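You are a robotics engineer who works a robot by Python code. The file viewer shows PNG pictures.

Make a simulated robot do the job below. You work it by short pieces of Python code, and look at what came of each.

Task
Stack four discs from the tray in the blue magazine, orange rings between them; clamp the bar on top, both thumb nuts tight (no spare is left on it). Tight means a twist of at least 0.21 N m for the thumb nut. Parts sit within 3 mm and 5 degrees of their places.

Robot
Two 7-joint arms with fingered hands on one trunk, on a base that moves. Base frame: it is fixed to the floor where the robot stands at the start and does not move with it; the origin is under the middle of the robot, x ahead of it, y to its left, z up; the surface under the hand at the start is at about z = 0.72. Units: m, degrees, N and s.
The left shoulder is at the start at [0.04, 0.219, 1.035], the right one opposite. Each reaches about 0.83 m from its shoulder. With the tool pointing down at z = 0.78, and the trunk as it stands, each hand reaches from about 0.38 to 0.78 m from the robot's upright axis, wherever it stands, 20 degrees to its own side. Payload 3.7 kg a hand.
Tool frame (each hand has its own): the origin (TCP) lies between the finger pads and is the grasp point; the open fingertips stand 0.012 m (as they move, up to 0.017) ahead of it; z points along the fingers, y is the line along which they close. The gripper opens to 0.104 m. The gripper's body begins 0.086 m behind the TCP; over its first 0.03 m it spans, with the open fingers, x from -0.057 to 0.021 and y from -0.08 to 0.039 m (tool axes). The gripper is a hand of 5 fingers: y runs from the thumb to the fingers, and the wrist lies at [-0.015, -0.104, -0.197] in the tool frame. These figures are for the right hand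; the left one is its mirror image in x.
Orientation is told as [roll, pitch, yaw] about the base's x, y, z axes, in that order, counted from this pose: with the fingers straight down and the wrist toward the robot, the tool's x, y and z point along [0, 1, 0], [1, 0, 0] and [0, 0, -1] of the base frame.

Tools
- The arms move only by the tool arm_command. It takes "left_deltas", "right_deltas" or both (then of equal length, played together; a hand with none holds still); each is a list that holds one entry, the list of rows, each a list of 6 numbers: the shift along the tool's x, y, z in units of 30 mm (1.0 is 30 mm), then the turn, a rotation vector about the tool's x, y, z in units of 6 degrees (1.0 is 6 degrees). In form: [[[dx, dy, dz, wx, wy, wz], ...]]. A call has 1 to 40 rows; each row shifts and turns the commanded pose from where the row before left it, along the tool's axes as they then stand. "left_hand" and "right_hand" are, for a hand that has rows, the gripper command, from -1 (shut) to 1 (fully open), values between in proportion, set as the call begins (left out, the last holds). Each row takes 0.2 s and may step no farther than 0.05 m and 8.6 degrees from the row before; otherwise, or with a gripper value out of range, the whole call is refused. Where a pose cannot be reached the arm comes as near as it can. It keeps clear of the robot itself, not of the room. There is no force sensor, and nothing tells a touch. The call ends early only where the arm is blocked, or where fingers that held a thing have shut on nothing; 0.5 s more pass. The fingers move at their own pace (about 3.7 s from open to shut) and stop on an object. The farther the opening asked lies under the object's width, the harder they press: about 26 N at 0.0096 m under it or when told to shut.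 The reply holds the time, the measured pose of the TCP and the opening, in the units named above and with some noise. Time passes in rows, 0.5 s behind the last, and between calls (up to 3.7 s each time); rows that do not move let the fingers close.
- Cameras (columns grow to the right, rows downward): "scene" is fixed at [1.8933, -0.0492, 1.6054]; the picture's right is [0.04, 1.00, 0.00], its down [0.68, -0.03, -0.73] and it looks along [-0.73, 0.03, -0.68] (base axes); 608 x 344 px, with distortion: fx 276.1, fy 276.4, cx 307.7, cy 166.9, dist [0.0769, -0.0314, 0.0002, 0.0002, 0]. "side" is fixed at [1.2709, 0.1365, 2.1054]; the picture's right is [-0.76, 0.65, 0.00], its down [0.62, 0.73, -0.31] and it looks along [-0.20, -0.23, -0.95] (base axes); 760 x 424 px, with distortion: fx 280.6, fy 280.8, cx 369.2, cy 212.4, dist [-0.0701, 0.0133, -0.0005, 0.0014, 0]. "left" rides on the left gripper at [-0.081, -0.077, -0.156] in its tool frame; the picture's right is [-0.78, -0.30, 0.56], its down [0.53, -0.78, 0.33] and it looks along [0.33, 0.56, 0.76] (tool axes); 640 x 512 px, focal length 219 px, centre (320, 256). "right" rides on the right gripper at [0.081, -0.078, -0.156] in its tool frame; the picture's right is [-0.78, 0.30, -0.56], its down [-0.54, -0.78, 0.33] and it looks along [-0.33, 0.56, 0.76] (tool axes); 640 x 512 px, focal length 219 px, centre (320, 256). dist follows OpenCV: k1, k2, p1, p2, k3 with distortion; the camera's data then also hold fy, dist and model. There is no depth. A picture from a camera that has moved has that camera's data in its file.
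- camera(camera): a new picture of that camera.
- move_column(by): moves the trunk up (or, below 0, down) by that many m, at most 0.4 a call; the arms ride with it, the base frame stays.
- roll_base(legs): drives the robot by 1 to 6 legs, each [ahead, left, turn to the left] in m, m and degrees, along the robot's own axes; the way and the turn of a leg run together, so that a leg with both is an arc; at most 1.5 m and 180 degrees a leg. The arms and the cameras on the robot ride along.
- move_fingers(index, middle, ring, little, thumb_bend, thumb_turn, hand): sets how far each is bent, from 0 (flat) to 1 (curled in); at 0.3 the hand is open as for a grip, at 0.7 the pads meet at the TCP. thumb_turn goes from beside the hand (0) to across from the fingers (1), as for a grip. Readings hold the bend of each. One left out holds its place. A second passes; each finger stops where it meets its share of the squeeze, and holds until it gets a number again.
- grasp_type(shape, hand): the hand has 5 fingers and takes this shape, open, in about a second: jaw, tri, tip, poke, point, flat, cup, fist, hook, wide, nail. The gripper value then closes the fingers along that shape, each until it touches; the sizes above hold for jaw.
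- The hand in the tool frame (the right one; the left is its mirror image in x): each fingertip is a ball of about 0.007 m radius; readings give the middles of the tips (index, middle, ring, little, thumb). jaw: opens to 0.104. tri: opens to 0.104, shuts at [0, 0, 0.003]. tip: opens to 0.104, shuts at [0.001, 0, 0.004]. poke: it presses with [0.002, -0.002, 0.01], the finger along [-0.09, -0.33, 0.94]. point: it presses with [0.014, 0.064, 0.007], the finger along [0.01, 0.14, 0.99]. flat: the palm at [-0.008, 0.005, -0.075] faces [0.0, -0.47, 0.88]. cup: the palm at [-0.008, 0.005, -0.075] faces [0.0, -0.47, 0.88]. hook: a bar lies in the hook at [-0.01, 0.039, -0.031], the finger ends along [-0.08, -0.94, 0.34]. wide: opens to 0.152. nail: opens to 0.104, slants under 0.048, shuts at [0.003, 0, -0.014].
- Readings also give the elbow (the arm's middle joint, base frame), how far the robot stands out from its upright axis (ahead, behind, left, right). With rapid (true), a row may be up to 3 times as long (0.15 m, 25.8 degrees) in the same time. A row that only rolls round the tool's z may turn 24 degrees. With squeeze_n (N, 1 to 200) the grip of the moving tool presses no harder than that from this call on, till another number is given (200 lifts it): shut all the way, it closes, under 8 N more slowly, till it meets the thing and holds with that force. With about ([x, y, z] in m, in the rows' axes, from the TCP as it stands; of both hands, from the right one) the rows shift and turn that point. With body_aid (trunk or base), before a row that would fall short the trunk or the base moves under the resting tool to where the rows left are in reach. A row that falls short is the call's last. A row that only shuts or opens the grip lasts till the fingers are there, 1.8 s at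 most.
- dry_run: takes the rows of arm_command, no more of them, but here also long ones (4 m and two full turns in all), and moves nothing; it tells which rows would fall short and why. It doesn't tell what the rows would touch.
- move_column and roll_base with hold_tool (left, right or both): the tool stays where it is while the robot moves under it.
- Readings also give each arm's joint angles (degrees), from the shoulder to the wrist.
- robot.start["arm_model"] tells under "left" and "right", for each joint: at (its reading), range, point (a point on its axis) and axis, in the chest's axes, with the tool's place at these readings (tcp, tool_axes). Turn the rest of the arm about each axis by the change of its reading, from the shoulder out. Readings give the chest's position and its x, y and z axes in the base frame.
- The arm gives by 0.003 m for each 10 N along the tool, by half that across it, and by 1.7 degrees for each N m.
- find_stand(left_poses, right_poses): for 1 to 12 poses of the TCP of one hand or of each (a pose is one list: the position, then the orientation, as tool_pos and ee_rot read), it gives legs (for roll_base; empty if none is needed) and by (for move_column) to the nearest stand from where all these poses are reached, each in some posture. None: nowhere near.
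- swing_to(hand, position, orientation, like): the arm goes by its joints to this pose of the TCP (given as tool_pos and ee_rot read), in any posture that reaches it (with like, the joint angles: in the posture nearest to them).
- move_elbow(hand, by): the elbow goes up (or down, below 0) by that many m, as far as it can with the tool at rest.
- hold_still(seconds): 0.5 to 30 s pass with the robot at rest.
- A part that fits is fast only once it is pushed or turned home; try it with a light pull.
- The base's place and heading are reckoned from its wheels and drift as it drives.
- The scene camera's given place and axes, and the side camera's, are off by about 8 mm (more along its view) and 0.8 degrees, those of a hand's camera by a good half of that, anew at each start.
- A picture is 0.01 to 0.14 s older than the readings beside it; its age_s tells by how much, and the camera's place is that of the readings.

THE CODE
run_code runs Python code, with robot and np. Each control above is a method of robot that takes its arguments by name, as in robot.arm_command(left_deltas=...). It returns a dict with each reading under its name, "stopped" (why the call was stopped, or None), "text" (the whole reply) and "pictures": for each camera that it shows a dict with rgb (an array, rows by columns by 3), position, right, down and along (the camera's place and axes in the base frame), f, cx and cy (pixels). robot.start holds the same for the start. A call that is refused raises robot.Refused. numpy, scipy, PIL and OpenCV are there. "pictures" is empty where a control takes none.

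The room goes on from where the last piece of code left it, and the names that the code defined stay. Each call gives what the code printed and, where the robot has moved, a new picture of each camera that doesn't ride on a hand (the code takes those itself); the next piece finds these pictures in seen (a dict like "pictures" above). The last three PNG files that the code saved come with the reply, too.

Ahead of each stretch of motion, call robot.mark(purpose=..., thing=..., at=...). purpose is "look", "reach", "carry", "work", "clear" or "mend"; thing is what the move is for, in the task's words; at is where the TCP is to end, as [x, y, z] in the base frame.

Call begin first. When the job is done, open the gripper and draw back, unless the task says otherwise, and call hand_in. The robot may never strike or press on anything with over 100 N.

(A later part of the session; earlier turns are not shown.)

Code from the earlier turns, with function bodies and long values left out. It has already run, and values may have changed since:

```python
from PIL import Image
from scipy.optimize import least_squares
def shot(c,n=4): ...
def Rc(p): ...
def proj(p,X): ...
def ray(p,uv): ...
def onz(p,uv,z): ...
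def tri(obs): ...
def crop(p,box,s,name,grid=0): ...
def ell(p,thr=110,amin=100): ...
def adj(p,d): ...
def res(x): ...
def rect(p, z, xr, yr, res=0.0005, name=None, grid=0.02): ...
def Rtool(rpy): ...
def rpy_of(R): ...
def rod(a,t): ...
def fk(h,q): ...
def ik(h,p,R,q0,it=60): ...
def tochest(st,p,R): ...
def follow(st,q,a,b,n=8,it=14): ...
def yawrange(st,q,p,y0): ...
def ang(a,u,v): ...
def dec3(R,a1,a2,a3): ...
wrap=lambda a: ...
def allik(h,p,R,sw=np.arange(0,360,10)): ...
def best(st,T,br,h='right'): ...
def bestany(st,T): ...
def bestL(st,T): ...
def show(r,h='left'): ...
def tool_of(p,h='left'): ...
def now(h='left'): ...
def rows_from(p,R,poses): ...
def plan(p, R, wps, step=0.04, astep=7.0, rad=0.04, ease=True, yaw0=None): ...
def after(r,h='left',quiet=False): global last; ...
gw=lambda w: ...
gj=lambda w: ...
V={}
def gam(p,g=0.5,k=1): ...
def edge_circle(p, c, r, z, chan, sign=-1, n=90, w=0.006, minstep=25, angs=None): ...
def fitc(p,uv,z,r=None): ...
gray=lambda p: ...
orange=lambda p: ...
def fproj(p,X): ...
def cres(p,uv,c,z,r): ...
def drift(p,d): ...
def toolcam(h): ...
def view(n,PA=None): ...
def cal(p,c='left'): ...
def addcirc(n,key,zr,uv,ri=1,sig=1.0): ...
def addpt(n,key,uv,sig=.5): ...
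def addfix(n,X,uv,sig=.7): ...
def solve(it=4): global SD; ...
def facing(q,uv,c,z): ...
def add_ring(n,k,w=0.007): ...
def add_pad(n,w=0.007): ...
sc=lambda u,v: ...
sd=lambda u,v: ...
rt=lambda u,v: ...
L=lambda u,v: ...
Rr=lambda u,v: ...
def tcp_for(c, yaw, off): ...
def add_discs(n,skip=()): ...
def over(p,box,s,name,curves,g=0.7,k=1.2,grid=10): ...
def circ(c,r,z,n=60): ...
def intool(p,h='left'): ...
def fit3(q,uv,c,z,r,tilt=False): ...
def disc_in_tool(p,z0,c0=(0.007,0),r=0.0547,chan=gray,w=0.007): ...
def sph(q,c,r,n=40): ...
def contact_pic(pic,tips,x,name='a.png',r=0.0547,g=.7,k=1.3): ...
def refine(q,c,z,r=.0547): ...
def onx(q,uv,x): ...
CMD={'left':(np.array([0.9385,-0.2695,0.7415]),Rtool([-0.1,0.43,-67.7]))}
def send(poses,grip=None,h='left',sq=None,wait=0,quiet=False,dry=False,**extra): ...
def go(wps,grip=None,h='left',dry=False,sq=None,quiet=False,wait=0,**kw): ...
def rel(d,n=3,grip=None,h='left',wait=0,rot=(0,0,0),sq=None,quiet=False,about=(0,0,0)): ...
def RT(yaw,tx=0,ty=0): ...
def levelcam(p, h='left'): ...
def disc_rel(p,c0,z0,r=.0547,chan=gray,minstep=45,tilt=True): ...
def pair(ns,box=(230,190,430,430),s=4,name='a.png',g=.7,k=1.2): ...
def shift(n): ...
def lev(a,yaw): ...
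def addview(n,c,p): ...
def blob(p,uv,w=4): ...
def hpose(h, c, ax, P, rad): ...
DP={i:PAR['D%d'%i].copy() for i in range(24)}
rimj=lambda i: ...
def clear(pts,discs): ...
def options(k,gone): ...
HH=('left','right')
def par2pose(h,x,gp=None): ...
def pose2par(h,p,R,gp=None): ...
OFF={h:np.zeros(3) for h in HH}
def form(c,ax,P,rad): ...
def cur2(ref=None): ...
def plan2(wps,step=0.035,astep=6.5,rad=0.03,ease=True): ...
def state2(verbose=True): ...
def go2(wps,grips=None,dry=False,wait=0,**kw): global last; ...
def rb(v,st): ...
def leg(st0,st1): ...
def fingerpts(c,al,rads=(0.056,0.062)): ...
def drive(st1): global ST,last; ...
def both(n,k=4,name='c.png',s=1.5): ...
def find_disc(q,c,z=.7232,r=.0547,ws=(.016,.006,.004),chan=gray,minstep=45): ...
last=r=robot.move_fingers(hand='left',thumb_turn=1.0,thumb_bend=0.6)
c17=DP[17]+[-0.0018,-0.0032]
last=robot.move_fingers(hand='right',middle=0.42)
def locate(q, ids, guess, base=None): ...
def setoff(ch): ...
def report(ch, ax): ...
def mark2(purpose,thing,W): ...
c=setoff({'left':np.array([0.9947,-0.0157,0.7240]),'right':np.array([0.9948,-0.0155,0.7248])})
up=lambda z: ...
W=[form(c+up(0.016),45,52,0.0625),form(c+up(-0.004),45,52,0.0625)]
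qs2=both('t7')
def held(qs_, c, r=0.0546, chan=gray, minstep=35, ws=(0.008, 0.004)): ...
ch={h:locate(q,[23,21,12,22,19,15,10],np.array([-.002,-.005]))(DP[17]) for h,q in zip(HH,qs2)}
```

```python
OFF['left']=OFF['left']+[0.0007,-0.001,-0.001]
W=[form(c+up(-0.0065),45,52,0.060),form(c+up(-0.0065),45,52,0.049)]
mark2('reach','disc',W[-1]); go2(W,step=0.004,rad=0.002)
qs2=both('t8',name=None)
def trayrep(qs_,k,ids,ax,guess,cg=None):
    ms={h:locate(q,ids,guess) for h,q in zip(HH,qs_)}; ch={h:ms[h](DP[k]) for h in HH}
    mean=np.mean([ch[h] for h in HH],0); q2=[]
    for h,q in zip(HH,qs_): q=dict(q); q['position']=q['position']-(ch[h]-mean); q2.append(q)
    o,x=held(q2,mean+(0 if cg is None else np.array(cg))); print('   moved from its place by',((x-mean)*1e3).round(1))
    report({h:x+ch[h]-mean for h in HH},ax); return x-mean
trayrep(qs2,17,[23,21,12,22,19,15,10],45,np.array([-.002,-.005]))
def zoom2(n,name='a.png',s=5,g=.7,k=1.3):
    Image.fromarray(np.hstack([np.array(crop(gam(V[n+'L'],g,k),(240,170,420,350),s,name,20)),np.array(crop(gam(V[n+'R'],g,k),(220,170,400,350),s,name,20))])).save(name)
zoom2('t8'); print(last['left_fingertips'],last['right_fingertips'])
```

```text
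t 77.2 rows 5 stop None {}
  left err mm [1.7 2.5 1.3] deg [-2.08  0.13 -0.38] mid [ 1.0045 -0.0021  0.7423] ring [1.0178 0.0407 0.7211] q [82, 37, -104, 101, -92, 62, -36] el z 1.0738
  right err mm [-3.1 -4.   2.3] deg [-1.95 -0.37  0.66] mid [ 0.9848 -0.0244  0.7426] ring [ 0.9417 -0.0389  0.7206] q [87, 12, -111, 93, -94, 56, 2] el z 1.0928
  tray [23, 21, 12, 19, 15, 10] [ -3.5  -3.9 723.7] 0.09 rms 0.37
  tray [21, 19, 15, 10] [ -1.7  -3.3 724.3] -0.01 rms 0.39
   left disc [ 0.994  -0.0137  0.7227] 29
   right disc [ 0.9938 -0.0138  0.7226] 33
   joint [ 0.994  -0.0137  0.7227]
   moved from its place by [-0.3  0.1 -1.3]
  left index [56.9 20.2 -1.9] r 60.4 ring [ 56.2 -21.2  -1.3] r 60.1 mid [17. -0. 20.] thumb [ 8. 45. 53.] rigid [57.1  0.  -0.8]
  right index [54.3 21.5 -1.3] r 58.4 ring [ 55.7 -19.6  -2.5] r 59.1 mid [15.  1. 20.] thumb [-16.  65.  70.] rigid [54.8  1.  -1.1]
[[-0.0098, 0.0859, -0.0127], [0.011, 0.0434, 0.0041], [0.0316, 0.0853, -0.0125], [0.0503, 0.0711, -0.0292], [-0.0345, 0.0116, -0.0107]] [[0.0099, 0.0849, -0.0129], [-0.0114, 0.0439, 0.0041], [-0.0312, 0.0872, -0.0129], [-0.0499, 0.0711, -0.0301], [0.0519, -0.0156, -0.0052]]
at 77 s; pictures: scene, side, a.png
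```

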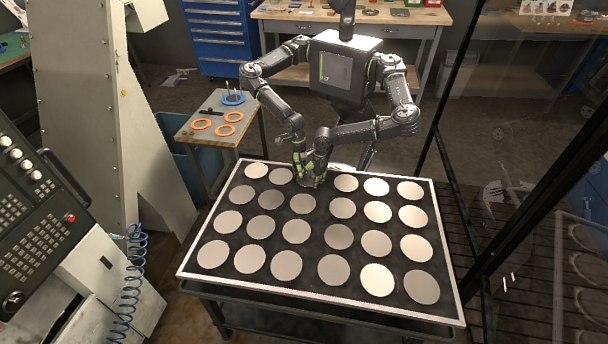

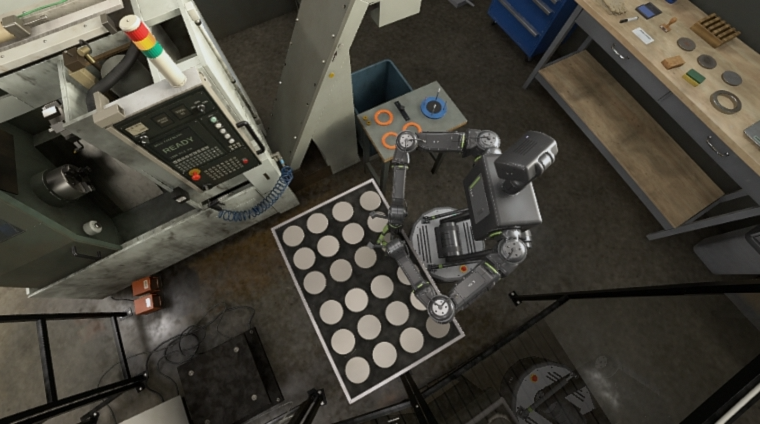

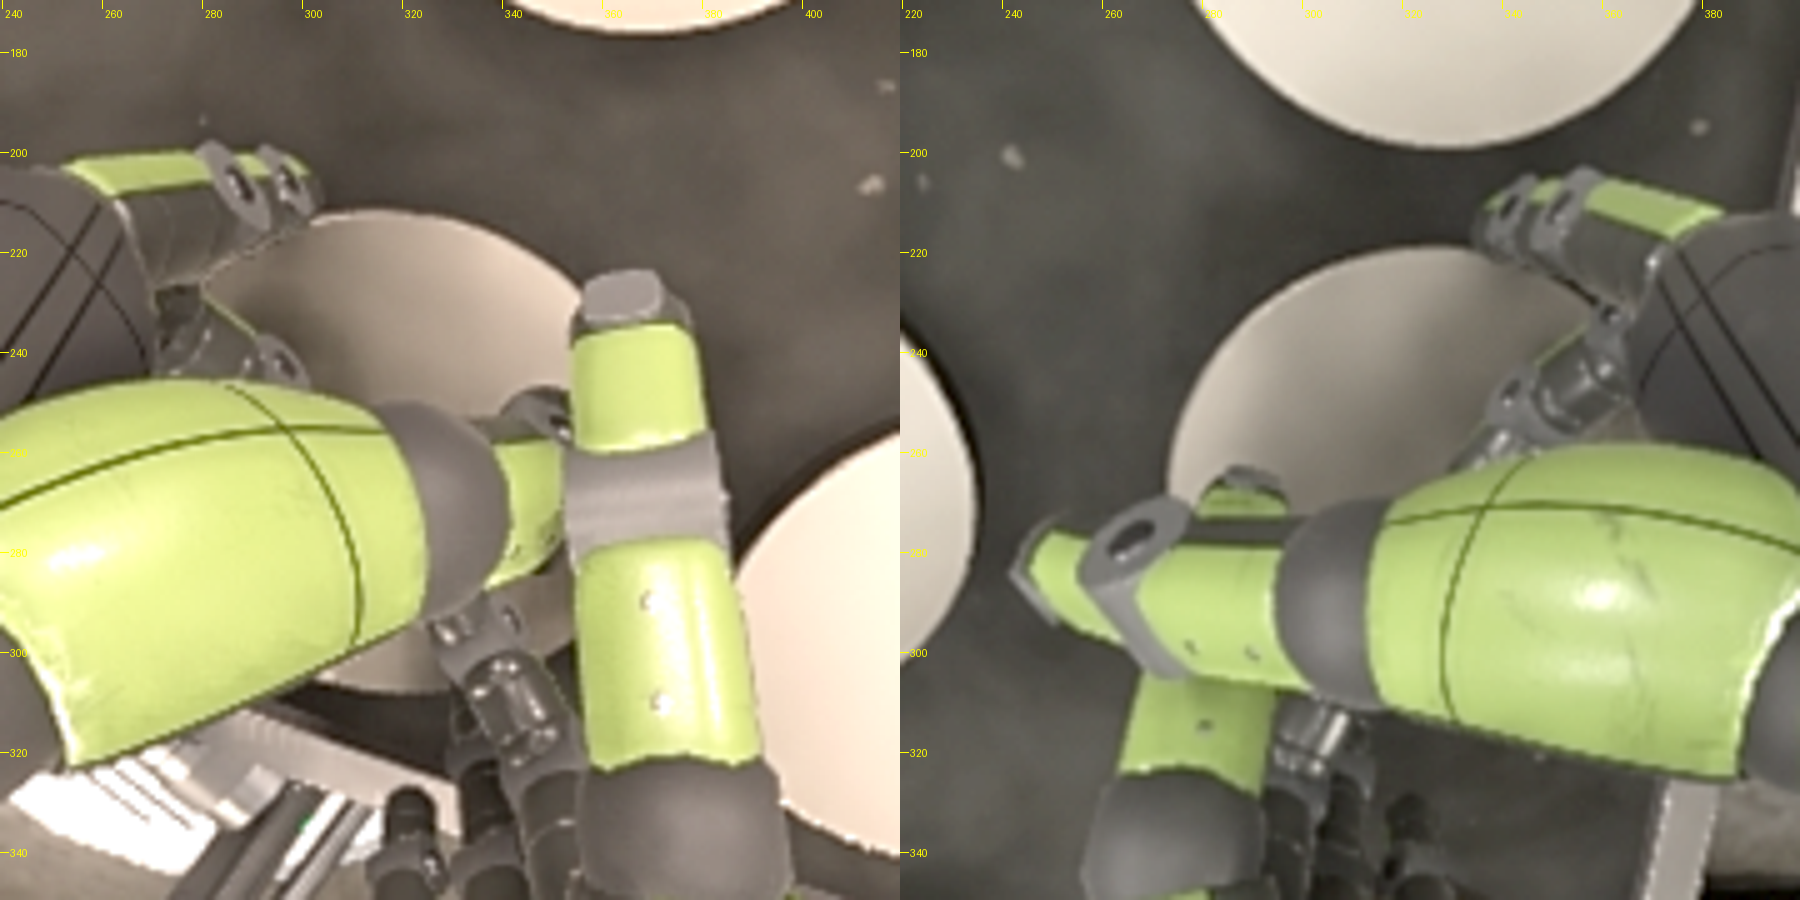

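```python
W=[form(c+up(0.012),45,58,0.048)]
mark2('carry','disc',W[-1]); go2(W,step=0.007)
qs2=both('t9',name=None)
trayrep(qs2,17,[23,21,12,22,19,15,10],45,np.array([-.002,-.005]),cg=[0,0,.012])
zoom2('t9'); print(last['left_fingertips'],last['right_fingertips'])
```

```text
t 78.5 rows 4 stop None {}
  left err mm [-1.8 -2.2 -1.5] deg [-0.14 -0.12  0.03] mid [ 1.0015 -0.0068  0.7611] ring [1.0125 0.0314 0.7354] q [80, 42, -100, 102, -87, 59, -42] el z 1.074
  right err mm [ 1.  -0.4 -0.7] deg [-0.02  0.27  0.16] mid [ 0.989  -0.0213  0.7611] ring [ 0.9505 -0.0324  0.734 ] q [87, 18, -109, 99, -98, 50, 3] el z 1.0945
  tray [23, 21, 12, 22, 19, 15, 10] [ -1.7  -4.5 723.4] 0.1 rms 0.29
  tray [21, 12, 19, 15, 10] [ -1.3  -4.1 723.9] -0.04 rms 0.35
   left disc [ 1.0007 -0.0119  0.7354] 37
   right disc [ 0.9971 -0.0133  0.7216] 28
   joint [ 0.9971 -0.0133  0.7216]
   moved from its place by [ 1.7  1.2 -2.1]
  left index [41.7 19.4 15. ] r 46.0 ring [ 43.  -20.7  14.1] r 47.7 mid [ 8. -2. 40.] thumb [ 4. 48. 75.] rigid [45.3 -0.9 13.7]
  right index [49.8 21.6 13.1] r 54.3 ring [ 46.9 -19.5  12.2] r 50.8 mid [12. -0. 39.] thumb [-11.  65.  95.] rigid [48.4  0.5 13.3]
[[-0.0099, 0.0823, -0.0111], [0.011, 0.0434, 0.0041], [0.0302, 0.0837, -0.0118], [0.0503, 0.0711, -0.0292], [-0.039, 0.0118, -0.0111]] [[0.0105, 0.0862, -0.0142], [-0.0114, 0.0439, 0.0041], [-0.0306, 0.0855, -0.0114], [-0.0499, 0.0711, -0.0301], [0.0531, -0.0156, -0.0057]]
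at 79 s; pictures: scene, side, a.png
```

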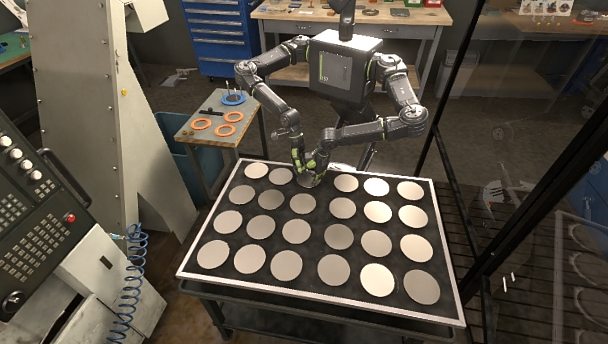

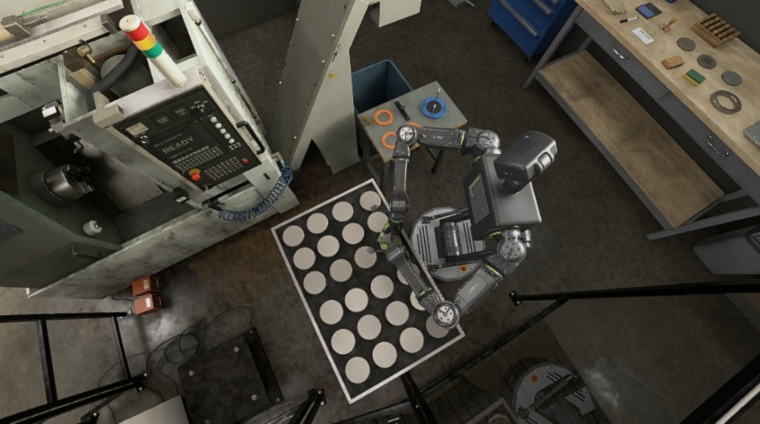

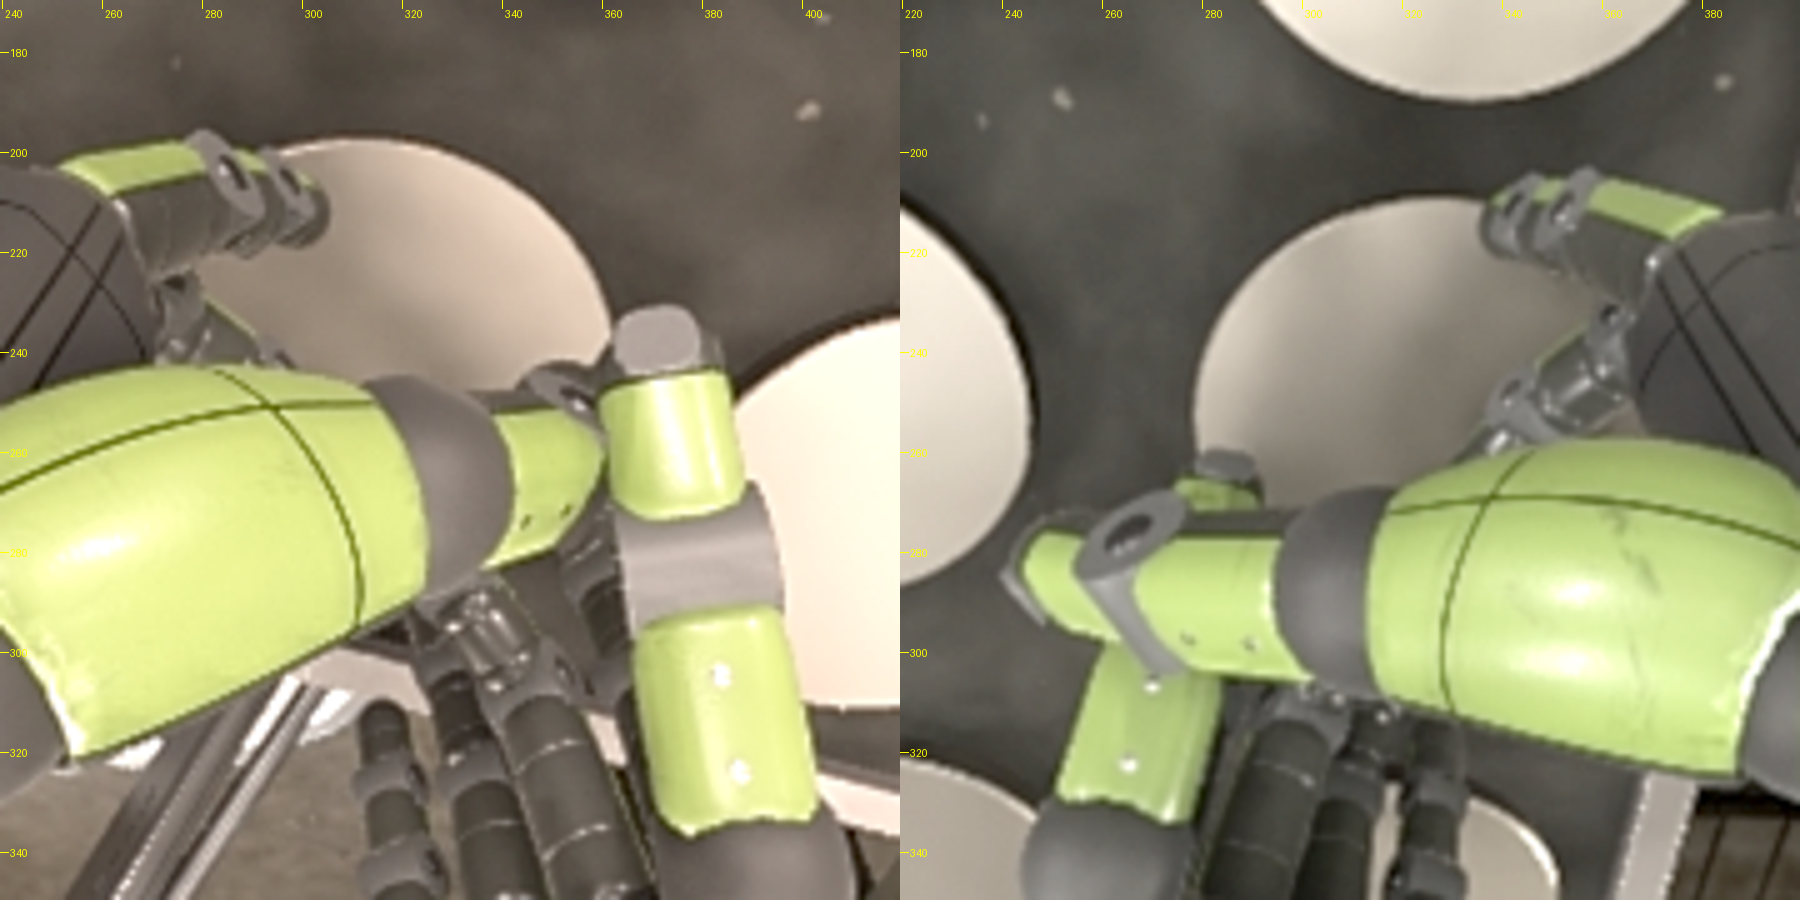

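```python
q=qs2[0]; print(find_disc(qs2[0],c,z=.7234)[:2],find_disc(qs2[1],c,z=.7239)[:2])
W=[form(c+up(0.012),45,56,0.064)]
go2(W+[form(c+up(0.02),45,95,0.035),form(c+up(0.06),45,135,0.035)],dry=True)
mark2('mend','disc',W[-1]); go2(W,step=0.008)
last=robot.move_fingers(hand='left',middle=0.33,thumb_bend=0.63,thumb_turn=1.0,index=0.1,ring=0.1)
last=robot.move_fingers(hand='right',middle=0.33,index=0.1,ring=0.1)
W=[form(c+up(-0.008),45,53,0.061)]
mark2('mend','disc',W[-1]); go2(W,step=0.008)
qs2=both('t10',name=None)
trayrep(qs2,17,[23,21,12,22,19,15,10],45,np.array([-.002,-.005]))
zoom2('t10'); print(last['left_fingertips'],last['right_fingertips'])
```

```text
(array([ 0.9973, -0.013 ]), np.int64(30)) (array([ 0.9971, -0.0137]), np.int64(35))
14 every row is in reach
left fingertips at the last pose, as now bent (base frame): [[1.035, -0.004, 0.788], [1.032, 0.023, 0.826], [1.006, 0.024, 0.786], [1.008, 0.054, 0.783], [1.091, 0.011, 0.838]]
right fingertips at the last pose, as now bent (base frame): [[0.987, -0.054, 0.783], [0.96, -0.052, 0.826], [0.958, -0.025, 0.785], [0.929, -0.027, 0.782], [0.97, -0.131, 0.861]]
t 79.6 rows 3 stop None {}
  left err mm [-2.6 -1.   0.8] deg [ 0.13 -0.06 -0.22] mid [1.0111 0.005  0.7621] ring [1.0237 0.0469 0.7363] q [81, 43, -101, 102, -87, 60, -43] el z 1.0778
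  right err mm [ 0.3 -1.6 -0.4] deg [0.26 0.11 0.24] mid [ 0.9777 -0.033   0.76  ] ring [ 0.9374 -0.0452  0.7347] q [87, 19, -110, 100, -98, 51, 3] el z 1.0972
t 83.4 rows 4 stop None {}
  left err mm [ 0.  -0.7  3.9] deg [-1.4  -0.15 -1.18] mid [1.016  0.0093 0.7349] ring [1.0238 0.0467 0.722 ] q [81, 39, -103, 100, -91, 62, -39] el z 1.0725
  right err mm [-0.9 -5.3  5.8] deg [-0.37  1.04  0.24] mid [ 0.9744 -0.0394  0.7352] ring [ 0.9396 -0.0474  0.7209] q [86, 16, -111, 97, -98, 53, 4] el z 1.0918
  tray [23, 21, 12, 19, 15, 10] [ -4.2  -5.6 724.6] 0.11 rms 0.34
  tray [23, 21, 12, 19, 15, 10] [ -1.4  -5.1 724.3] 0.01 rms 0.44
   left disc [ 0.9965 -0.0143  0.725 ] 52
   right disc [ 0.9963 -0.015   0.7249] 43
   joint [ 0.9963 -0.0148  0.7244]
   moved from its place by [ 2.2  0.8 -0. ]
  left index [63.8 18.2 -3.3] r 66.4 ring [ 64.2 -23.2  -2.5] r 68.2 mid [32. -2. 10.] thumb [14. 73. 70.] rigid [64.2 -2.2 -2.5]
  right index [66.7 22.  -2.1] r 70.2 ring [ 64.4 -17.8  -3.4] r 66.8 mid [34.  1. 11.] thumb [ 1. 66. 73.] rigid [65.6  1.1 -2.3]
[[-0.01, 0.0853, -0.0126], [0.0111, 0.0553, 0.0036], [0.0314, 0.0857, -0.0135], [0.0503, 0.0711, -0.0292], [-0.0626, -0.0043, -0.0185]] [[0.0103, 0.0857, -0.0138], [-0.011, 0.0556, 0.0038], [-0.0295, 0.0855, -0.0119], [-0.0499, 0.0711, -0.0301], [0.0535, -0.0144, -0.0064]]
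at 83 s; pictures: scene, side, a.png
```

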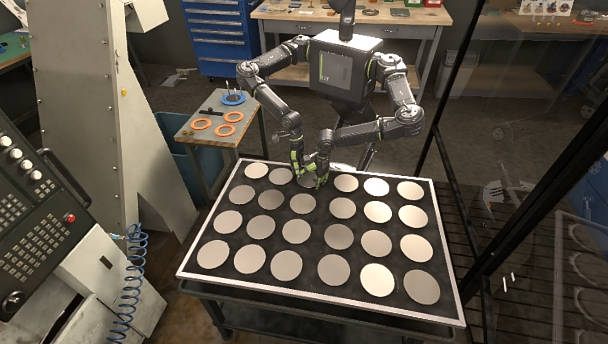

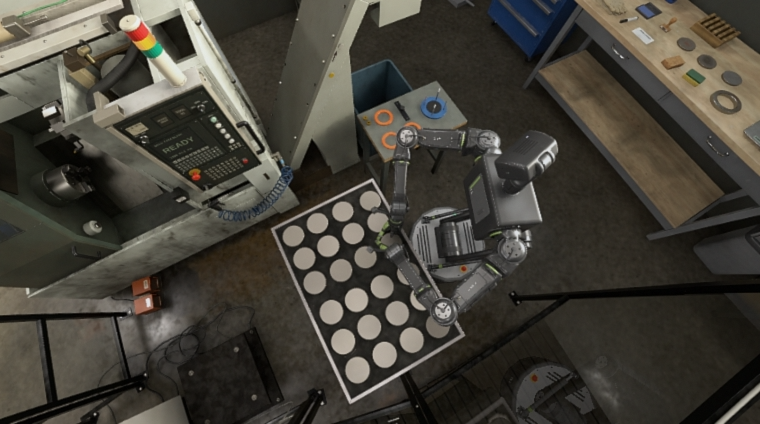

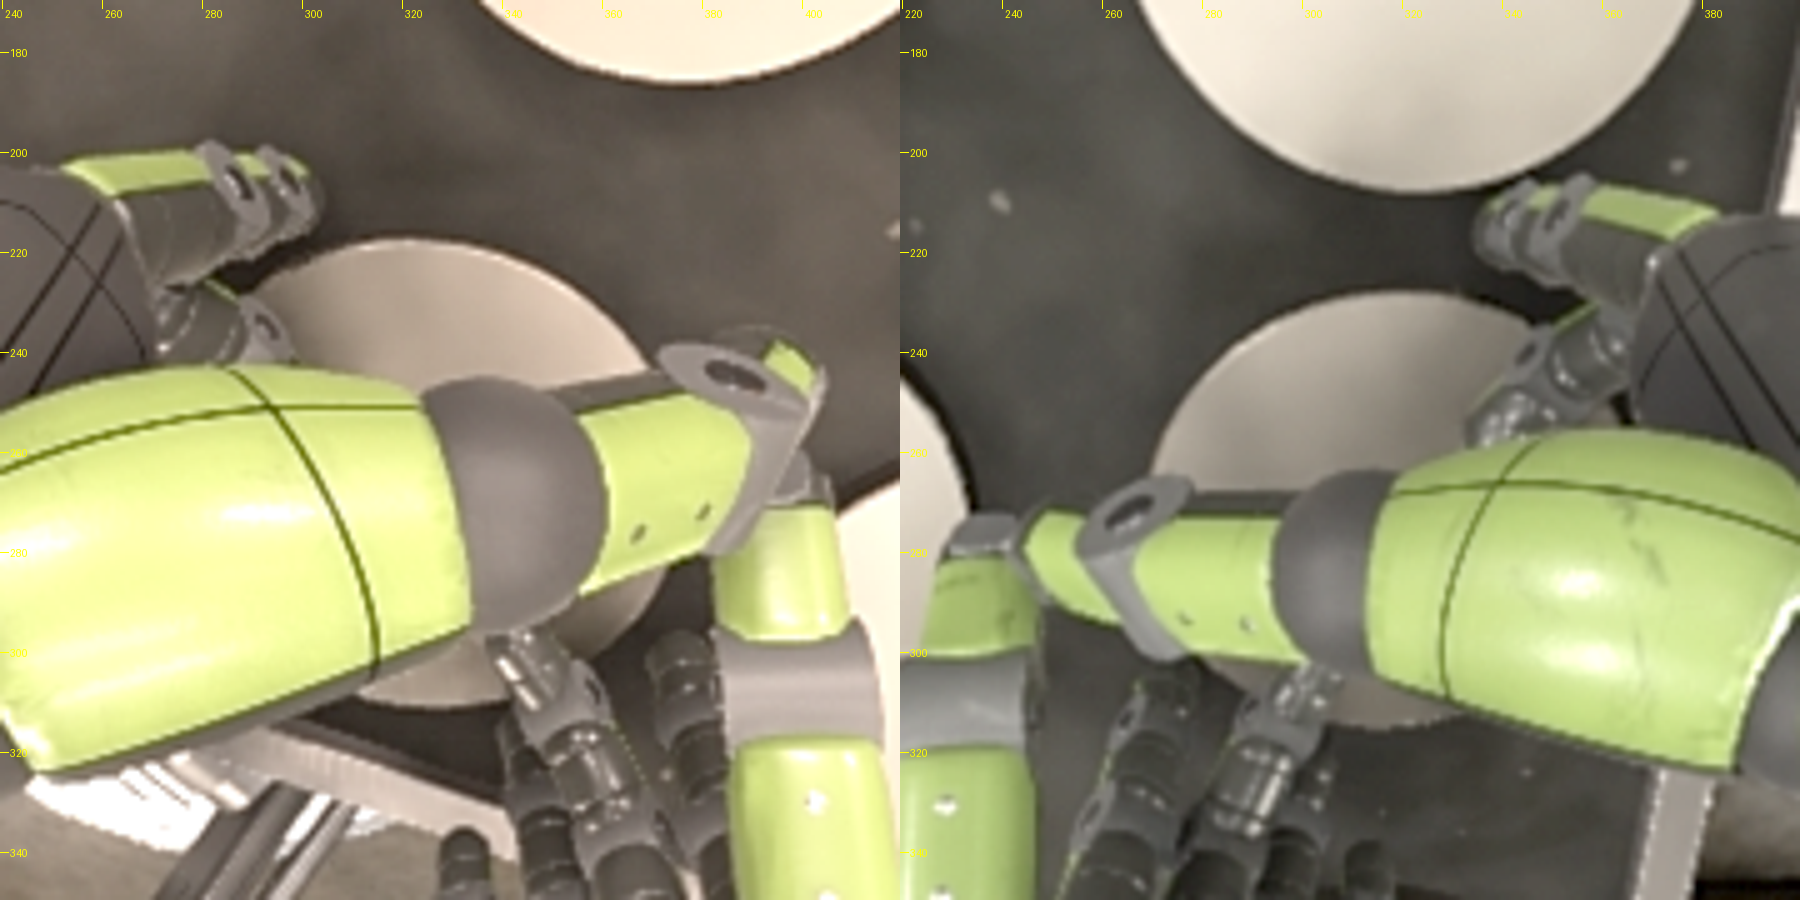

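```python
last=robot.move_fingers(hand='right',thumb_bend=0.6,thumb_turn=1.0); print(last['left_fingertips'][4],last['right_fingertips'][4])
last=robot.move_fingers(hand='left',thumb_bend=0.6,thumb_turn=0.45); print(last['left_fingertips'][4],last['right_fingertips'][4])
state2()
qs2=both('t11',name=None)
trayrep(qs2,17,[23,21,12,22,19,15,10],45,np.array([-.002,-.005]))
zoom2('t11',s=5); print(last['left_bend'],last['right_bend'])
```

```text
[-0.0734, -0.008, -0.0242] [0.0609, -0.023, -0.0112]
[-0.074, -0.0148, -0.0238] [0.054, -0.0217, -0.0092]
  left err mm [-1.1 -2.1  3.1] deg [-1.23  0.45 -0.4 ] mid [1.0155 0.0073 0.734 ] ring [1.0236 0.0421 0.7213] q [81, 39, -103, 101, -91, 62, -40] el z 1.0715
  right err mm [ 0.5 -2.2  4.4] deg [-0.83 -0.13 -0.04] mid [ 0.9755 -0.0368  0.7341] ring [ 0.9379 -0.0435  0.7209] q [86, 15, -111, 96, -97, 54, 2] el z 1.0924
  tray [23, 21, 12, 19, 15, 10] [ -3.6  -5.2 723.6] 0.07 rms 0.44
  tray [23, 21, 12, 19, 15, 10] [ -1.   -3.8 724.3] 0.05 rms 0.47
   left disc [ 0.9972 -0.0134  0.7253] 37
   right disc [ 0.9966 -0.0134  0.7209] 41
   joint [ 0.9965 -0.0141  0.7236]
   moved from its place by [ 1.9  0.7 -0.4]
  left index [60.3 19.6 -3.8] r 63.4 ring [ 60.3 -20.1  -1.9] r 63.6 mid [30. -1. 11.] thumb [ 8. 85. 82.] rigid [62.  -0.6 -2.3]
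  right index [64.6 22.2 -2.8] r 68.3 ring [ 63.7 -21.   -3.1] r 67.1 mid [32.  1. 10.] thumb [-5. 66. 79.] rigid [64.   1.3 -2.9]
[0.1, 0.33, 0.12, 0.09, 0.39, 0.25] [0.1, 0.33, 0.12, 0.08, 0.4, 0.45]
at 86 s; pictures: scene, side, a.png
```

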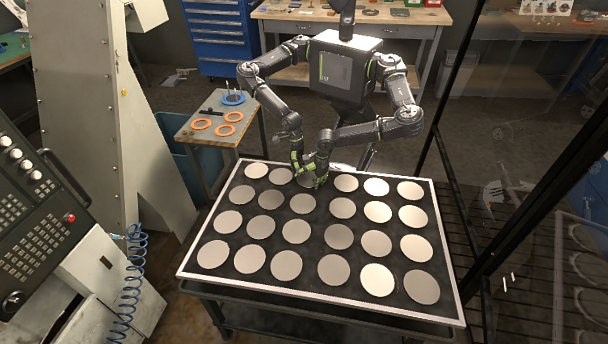

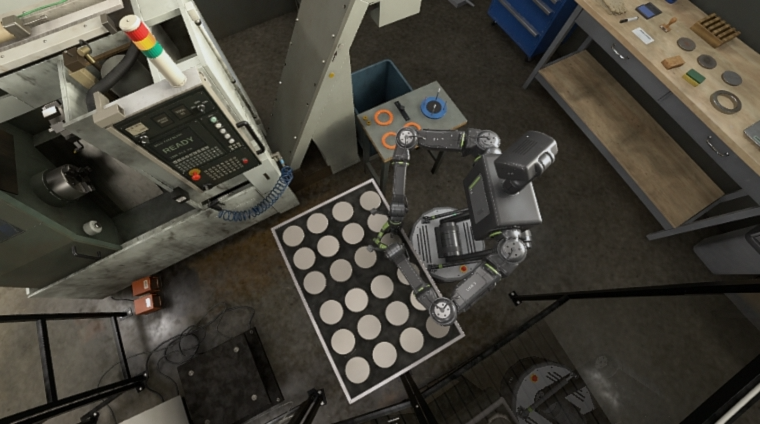

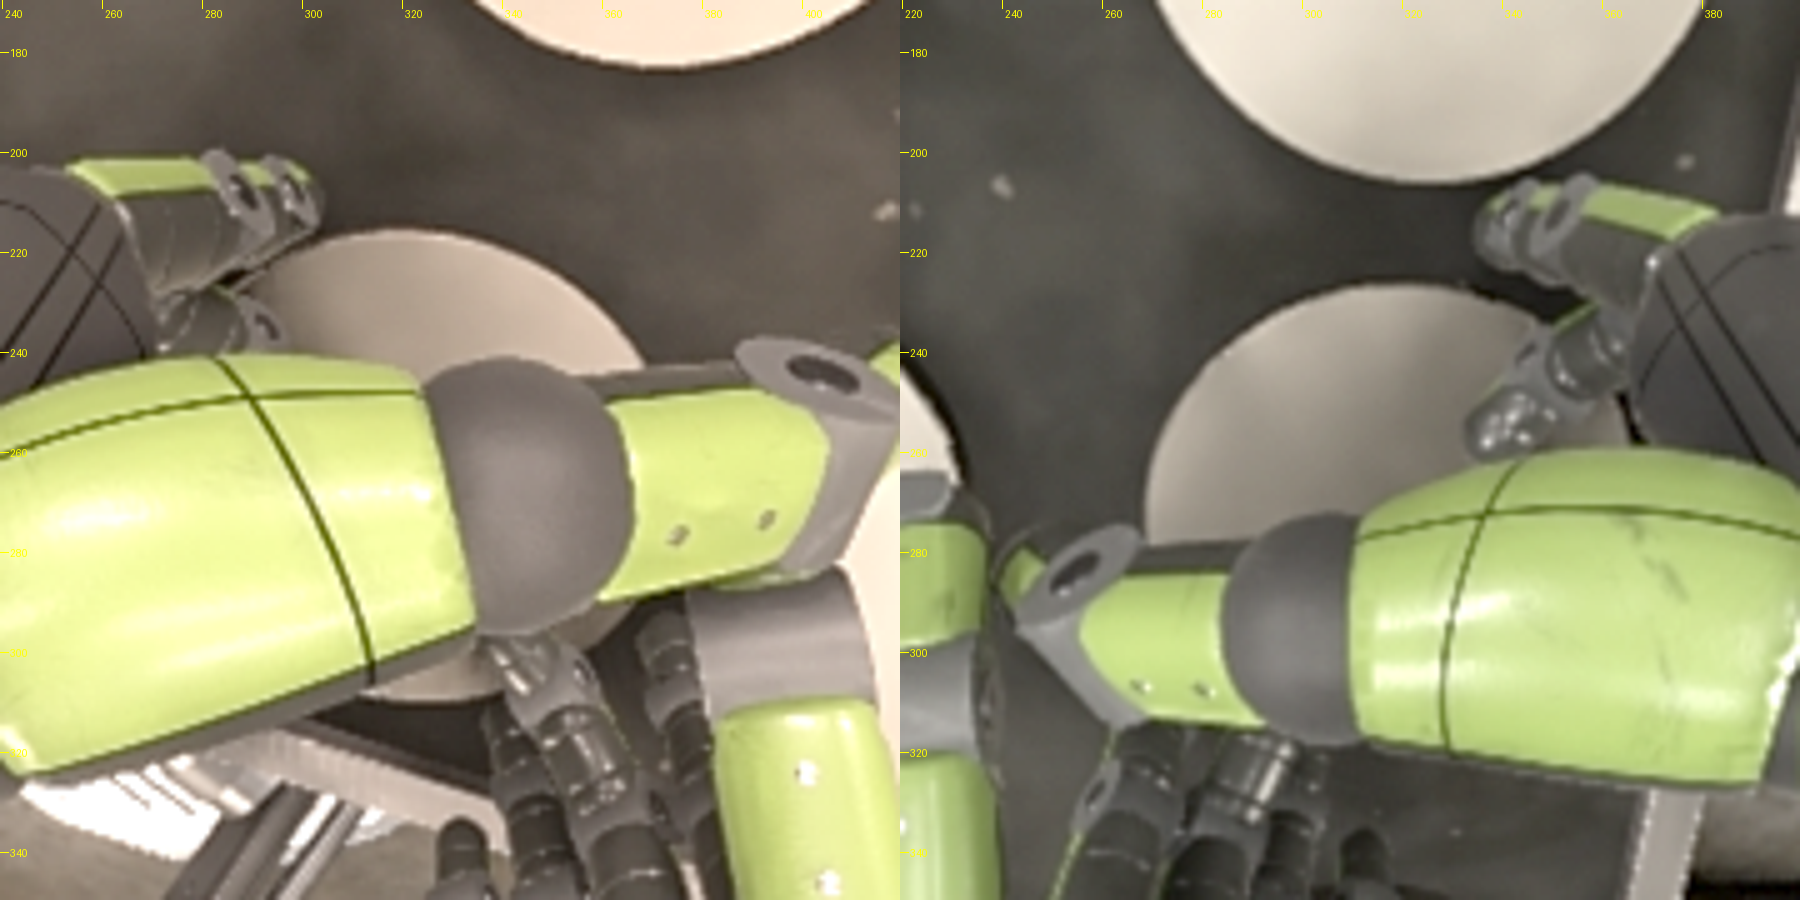

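```python
c=c+[0.0019,0.0007,0]
W=[form(c+up(-0.008),45,56.5,0.036)]
mark2('mend','disc',W[-1]); go2(W,step=0.0035)
qs2=both('t12',name=None)
trayrep(qs2,17,[23,21,12,22,19,15,10],45,np.array([-.002,-.005]))
zoom2('t12'); print(last['left_fingertips'],last['right_fingertips'])
```

```text
t 88.4 rows 9 stop None {}
  left err mm [6.5 3.7 3. ] deg [-3.33  0.26 -0.11] mid [ 1.0094 -0.0022  0.7367] ring [1.0211 0.0394 0.721 ] q [80, 38, -102, 100, -90, 61, -39] el z 1.0699
  right err mm [-6.9 -8.   1.8] deg [-3.93 -0.13  0.53] mid [ 0.9849 -0.0263  0.7351] ring [ 0.944  -0.0386  0.7196] q [86, 13, -110, 93, -96, 54, 2] el z 1.09
  tray [23, 21, 12, 22, 19, 15, 10] [ -2.1  -4.7 723.3] 0.06 rms 0.35
  tray [21, 19, 15, 10] [ -1.4  -3.8 723.7] -0.03 rms 0.4
   left disc [ 0.9976 -0.013   0.7238] 37
   right disc [ 0.9969 -0.014   0.7233] 36
   joint [ 0.997  -0.0133  0.7215]
   moved from its place by [ 1.8  1.1 -2.1]
  left index [55.2 21.5  0.3] r 59.3 ring [ 55.  -20.3  -0.3] r 58.6 mid [17.  1. 15.] thumb [-11.  78.  86.] rigid [49.   1.5  1.7]
  right index [54.3 21.6 -1.3] r 58.5 ring [ 56.  -19.5  -2.1] r 59.3 mid [18.  1. 13.] thumb [-40.   9.  88.] rigid [49.9  0.9  0.2]
[[-0.0096, 0.0901, -0.0177], [0.0111, 0.0553, 0.0036], [0.0322, 0.0905, -0.017], [0.0503, 0.0711, -0.0292], [-0.0657, -0.0183, -0.0162]] [[0.0101, 0.089, -0.0159], [-0.011, 0.0556, 0.0038], [-0.031, 0.091, -0.0166], [-0.0499, 0.0711, -0.0301], [-0.0037, -0.0392, 0.005]]
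at 88 s; pictures: scene, side, a.png
```

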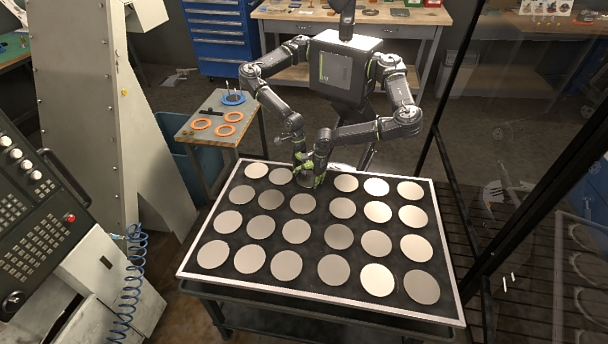

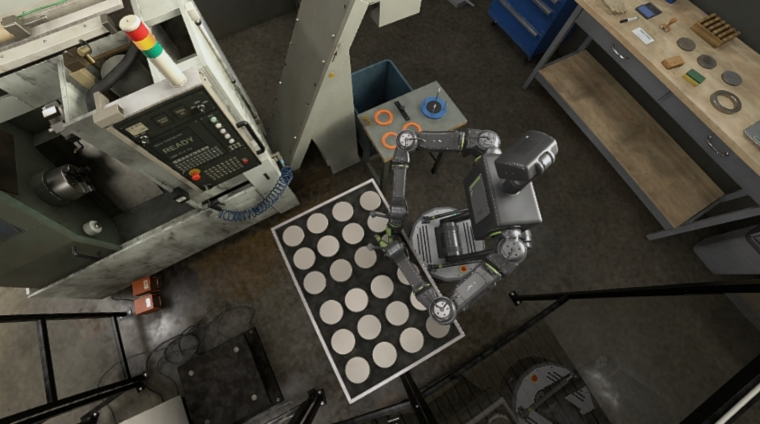

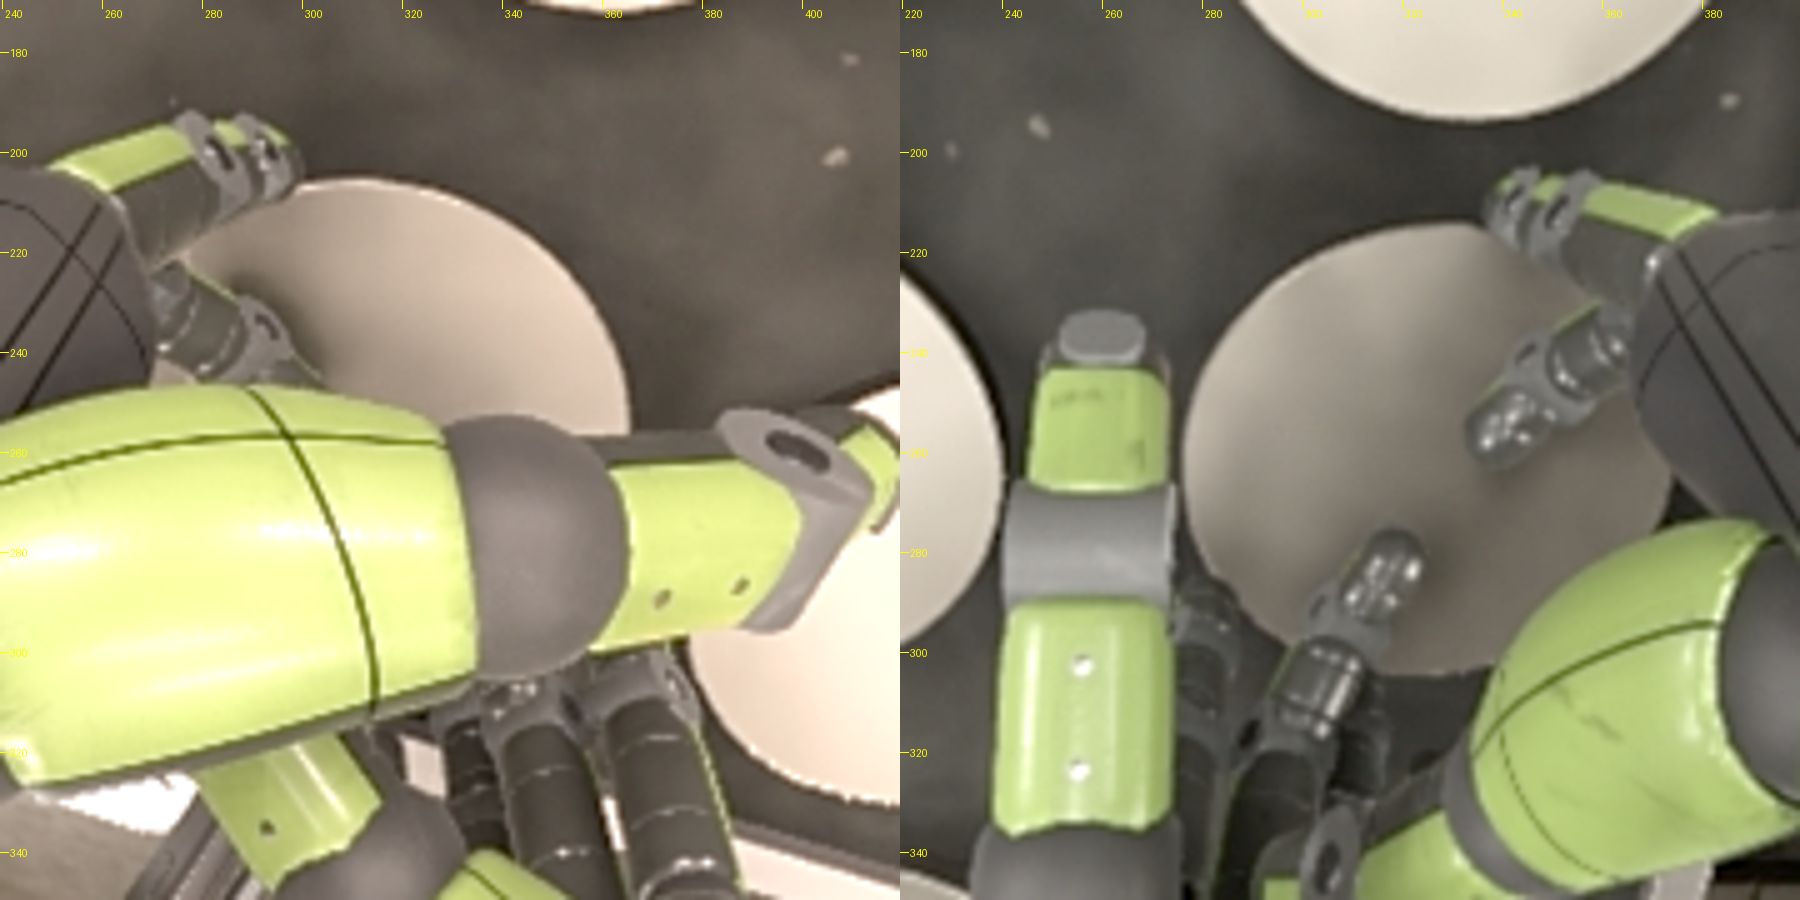

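```python
W=[form(c+up(0.010),45,92,0.032)]
mark2('carry','disc',W[-1]); go2(W,step=0.01,astep=7.2)
qs2=both('t13',name=None)
zoom2('t13'); print(last['left_fingertips'],last['right_fingertips'])
both('t13')
trayrep(qs2,17,[23,21,12,22,19,15,10],45,np.array([-.002,-.005]),cg=[.002,.001,.012])
```

```text
t 90.1 rows 6 stop None {}
  left err mm [ 7.8  5.9 -4.7] deg [-3.65 -0.05  0.12] mid [1.019  0.008  0.7601] ring [1.019  0.0412 0.7231] q [62, 52, -85, 89, -52, 56, -87] el z 1.0203
  right err mm [ -5.3 -11.6  -7.6] deg [-3.88  0.04  0.2 ] mid [ 0.9789 -0.038   0.7563] ring [ 0.9473 -0.039   0.7212] q [74, 38, -107, 105, -92, 18, -22] el z 1.0413
[[-0.0113, 0.0934, -0.0198], [0.0111, 0.0553, 0.0036], [0.0346, 0.0929, -0.0188], [0.0503, 0.0711, -0.0292], [-0.0629, -0.0213, -0.0135]] [[0.0101, 0.089, -0.0159], [-0.011, 0.0556, 0.0038], [-0.0325, 0.0915, -0.0181], [-0.0499, 0.0711, -0.0301], [-0.0037, -0.0392, 0.005]]
  tray [23, 21, 12, 22, 19, 15, 10] [ -2.4  -4.4 723.4] 0.05 rms 0.28
  tray [21, 19, 15, 10] [ -0.6  -5.3 724.4] -0.06 rms 0.25
   left disc [ 0.9961 -0.0191  0.7314] 0
   right disc [ 0.9961 -0.019   0.7313] 38
   joint [ 0.9961 -0.0191  0.7314]
   moved from its place by [ 0.7 -4.1  7.5]
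  left index [60.4 20.4 -8.3] r 63.7 ring [ 59.3 -25.5  -7.9] r 64.6 mid [36. -2. 29.] thumb [ 51.  72. 106.] rigid [53.8 -1.3 -0.4]
  right index [46.7 21.2 -8.5] r 51.3 ring [ 49.  -21.4 -10.7] r 53.4 mid [26.  0. 24.] thumb [ 22.   8. 119.] rigid [43.9  0.5 -4.8]
at 90 s; pictures: scene, side, a.png, c.png
```

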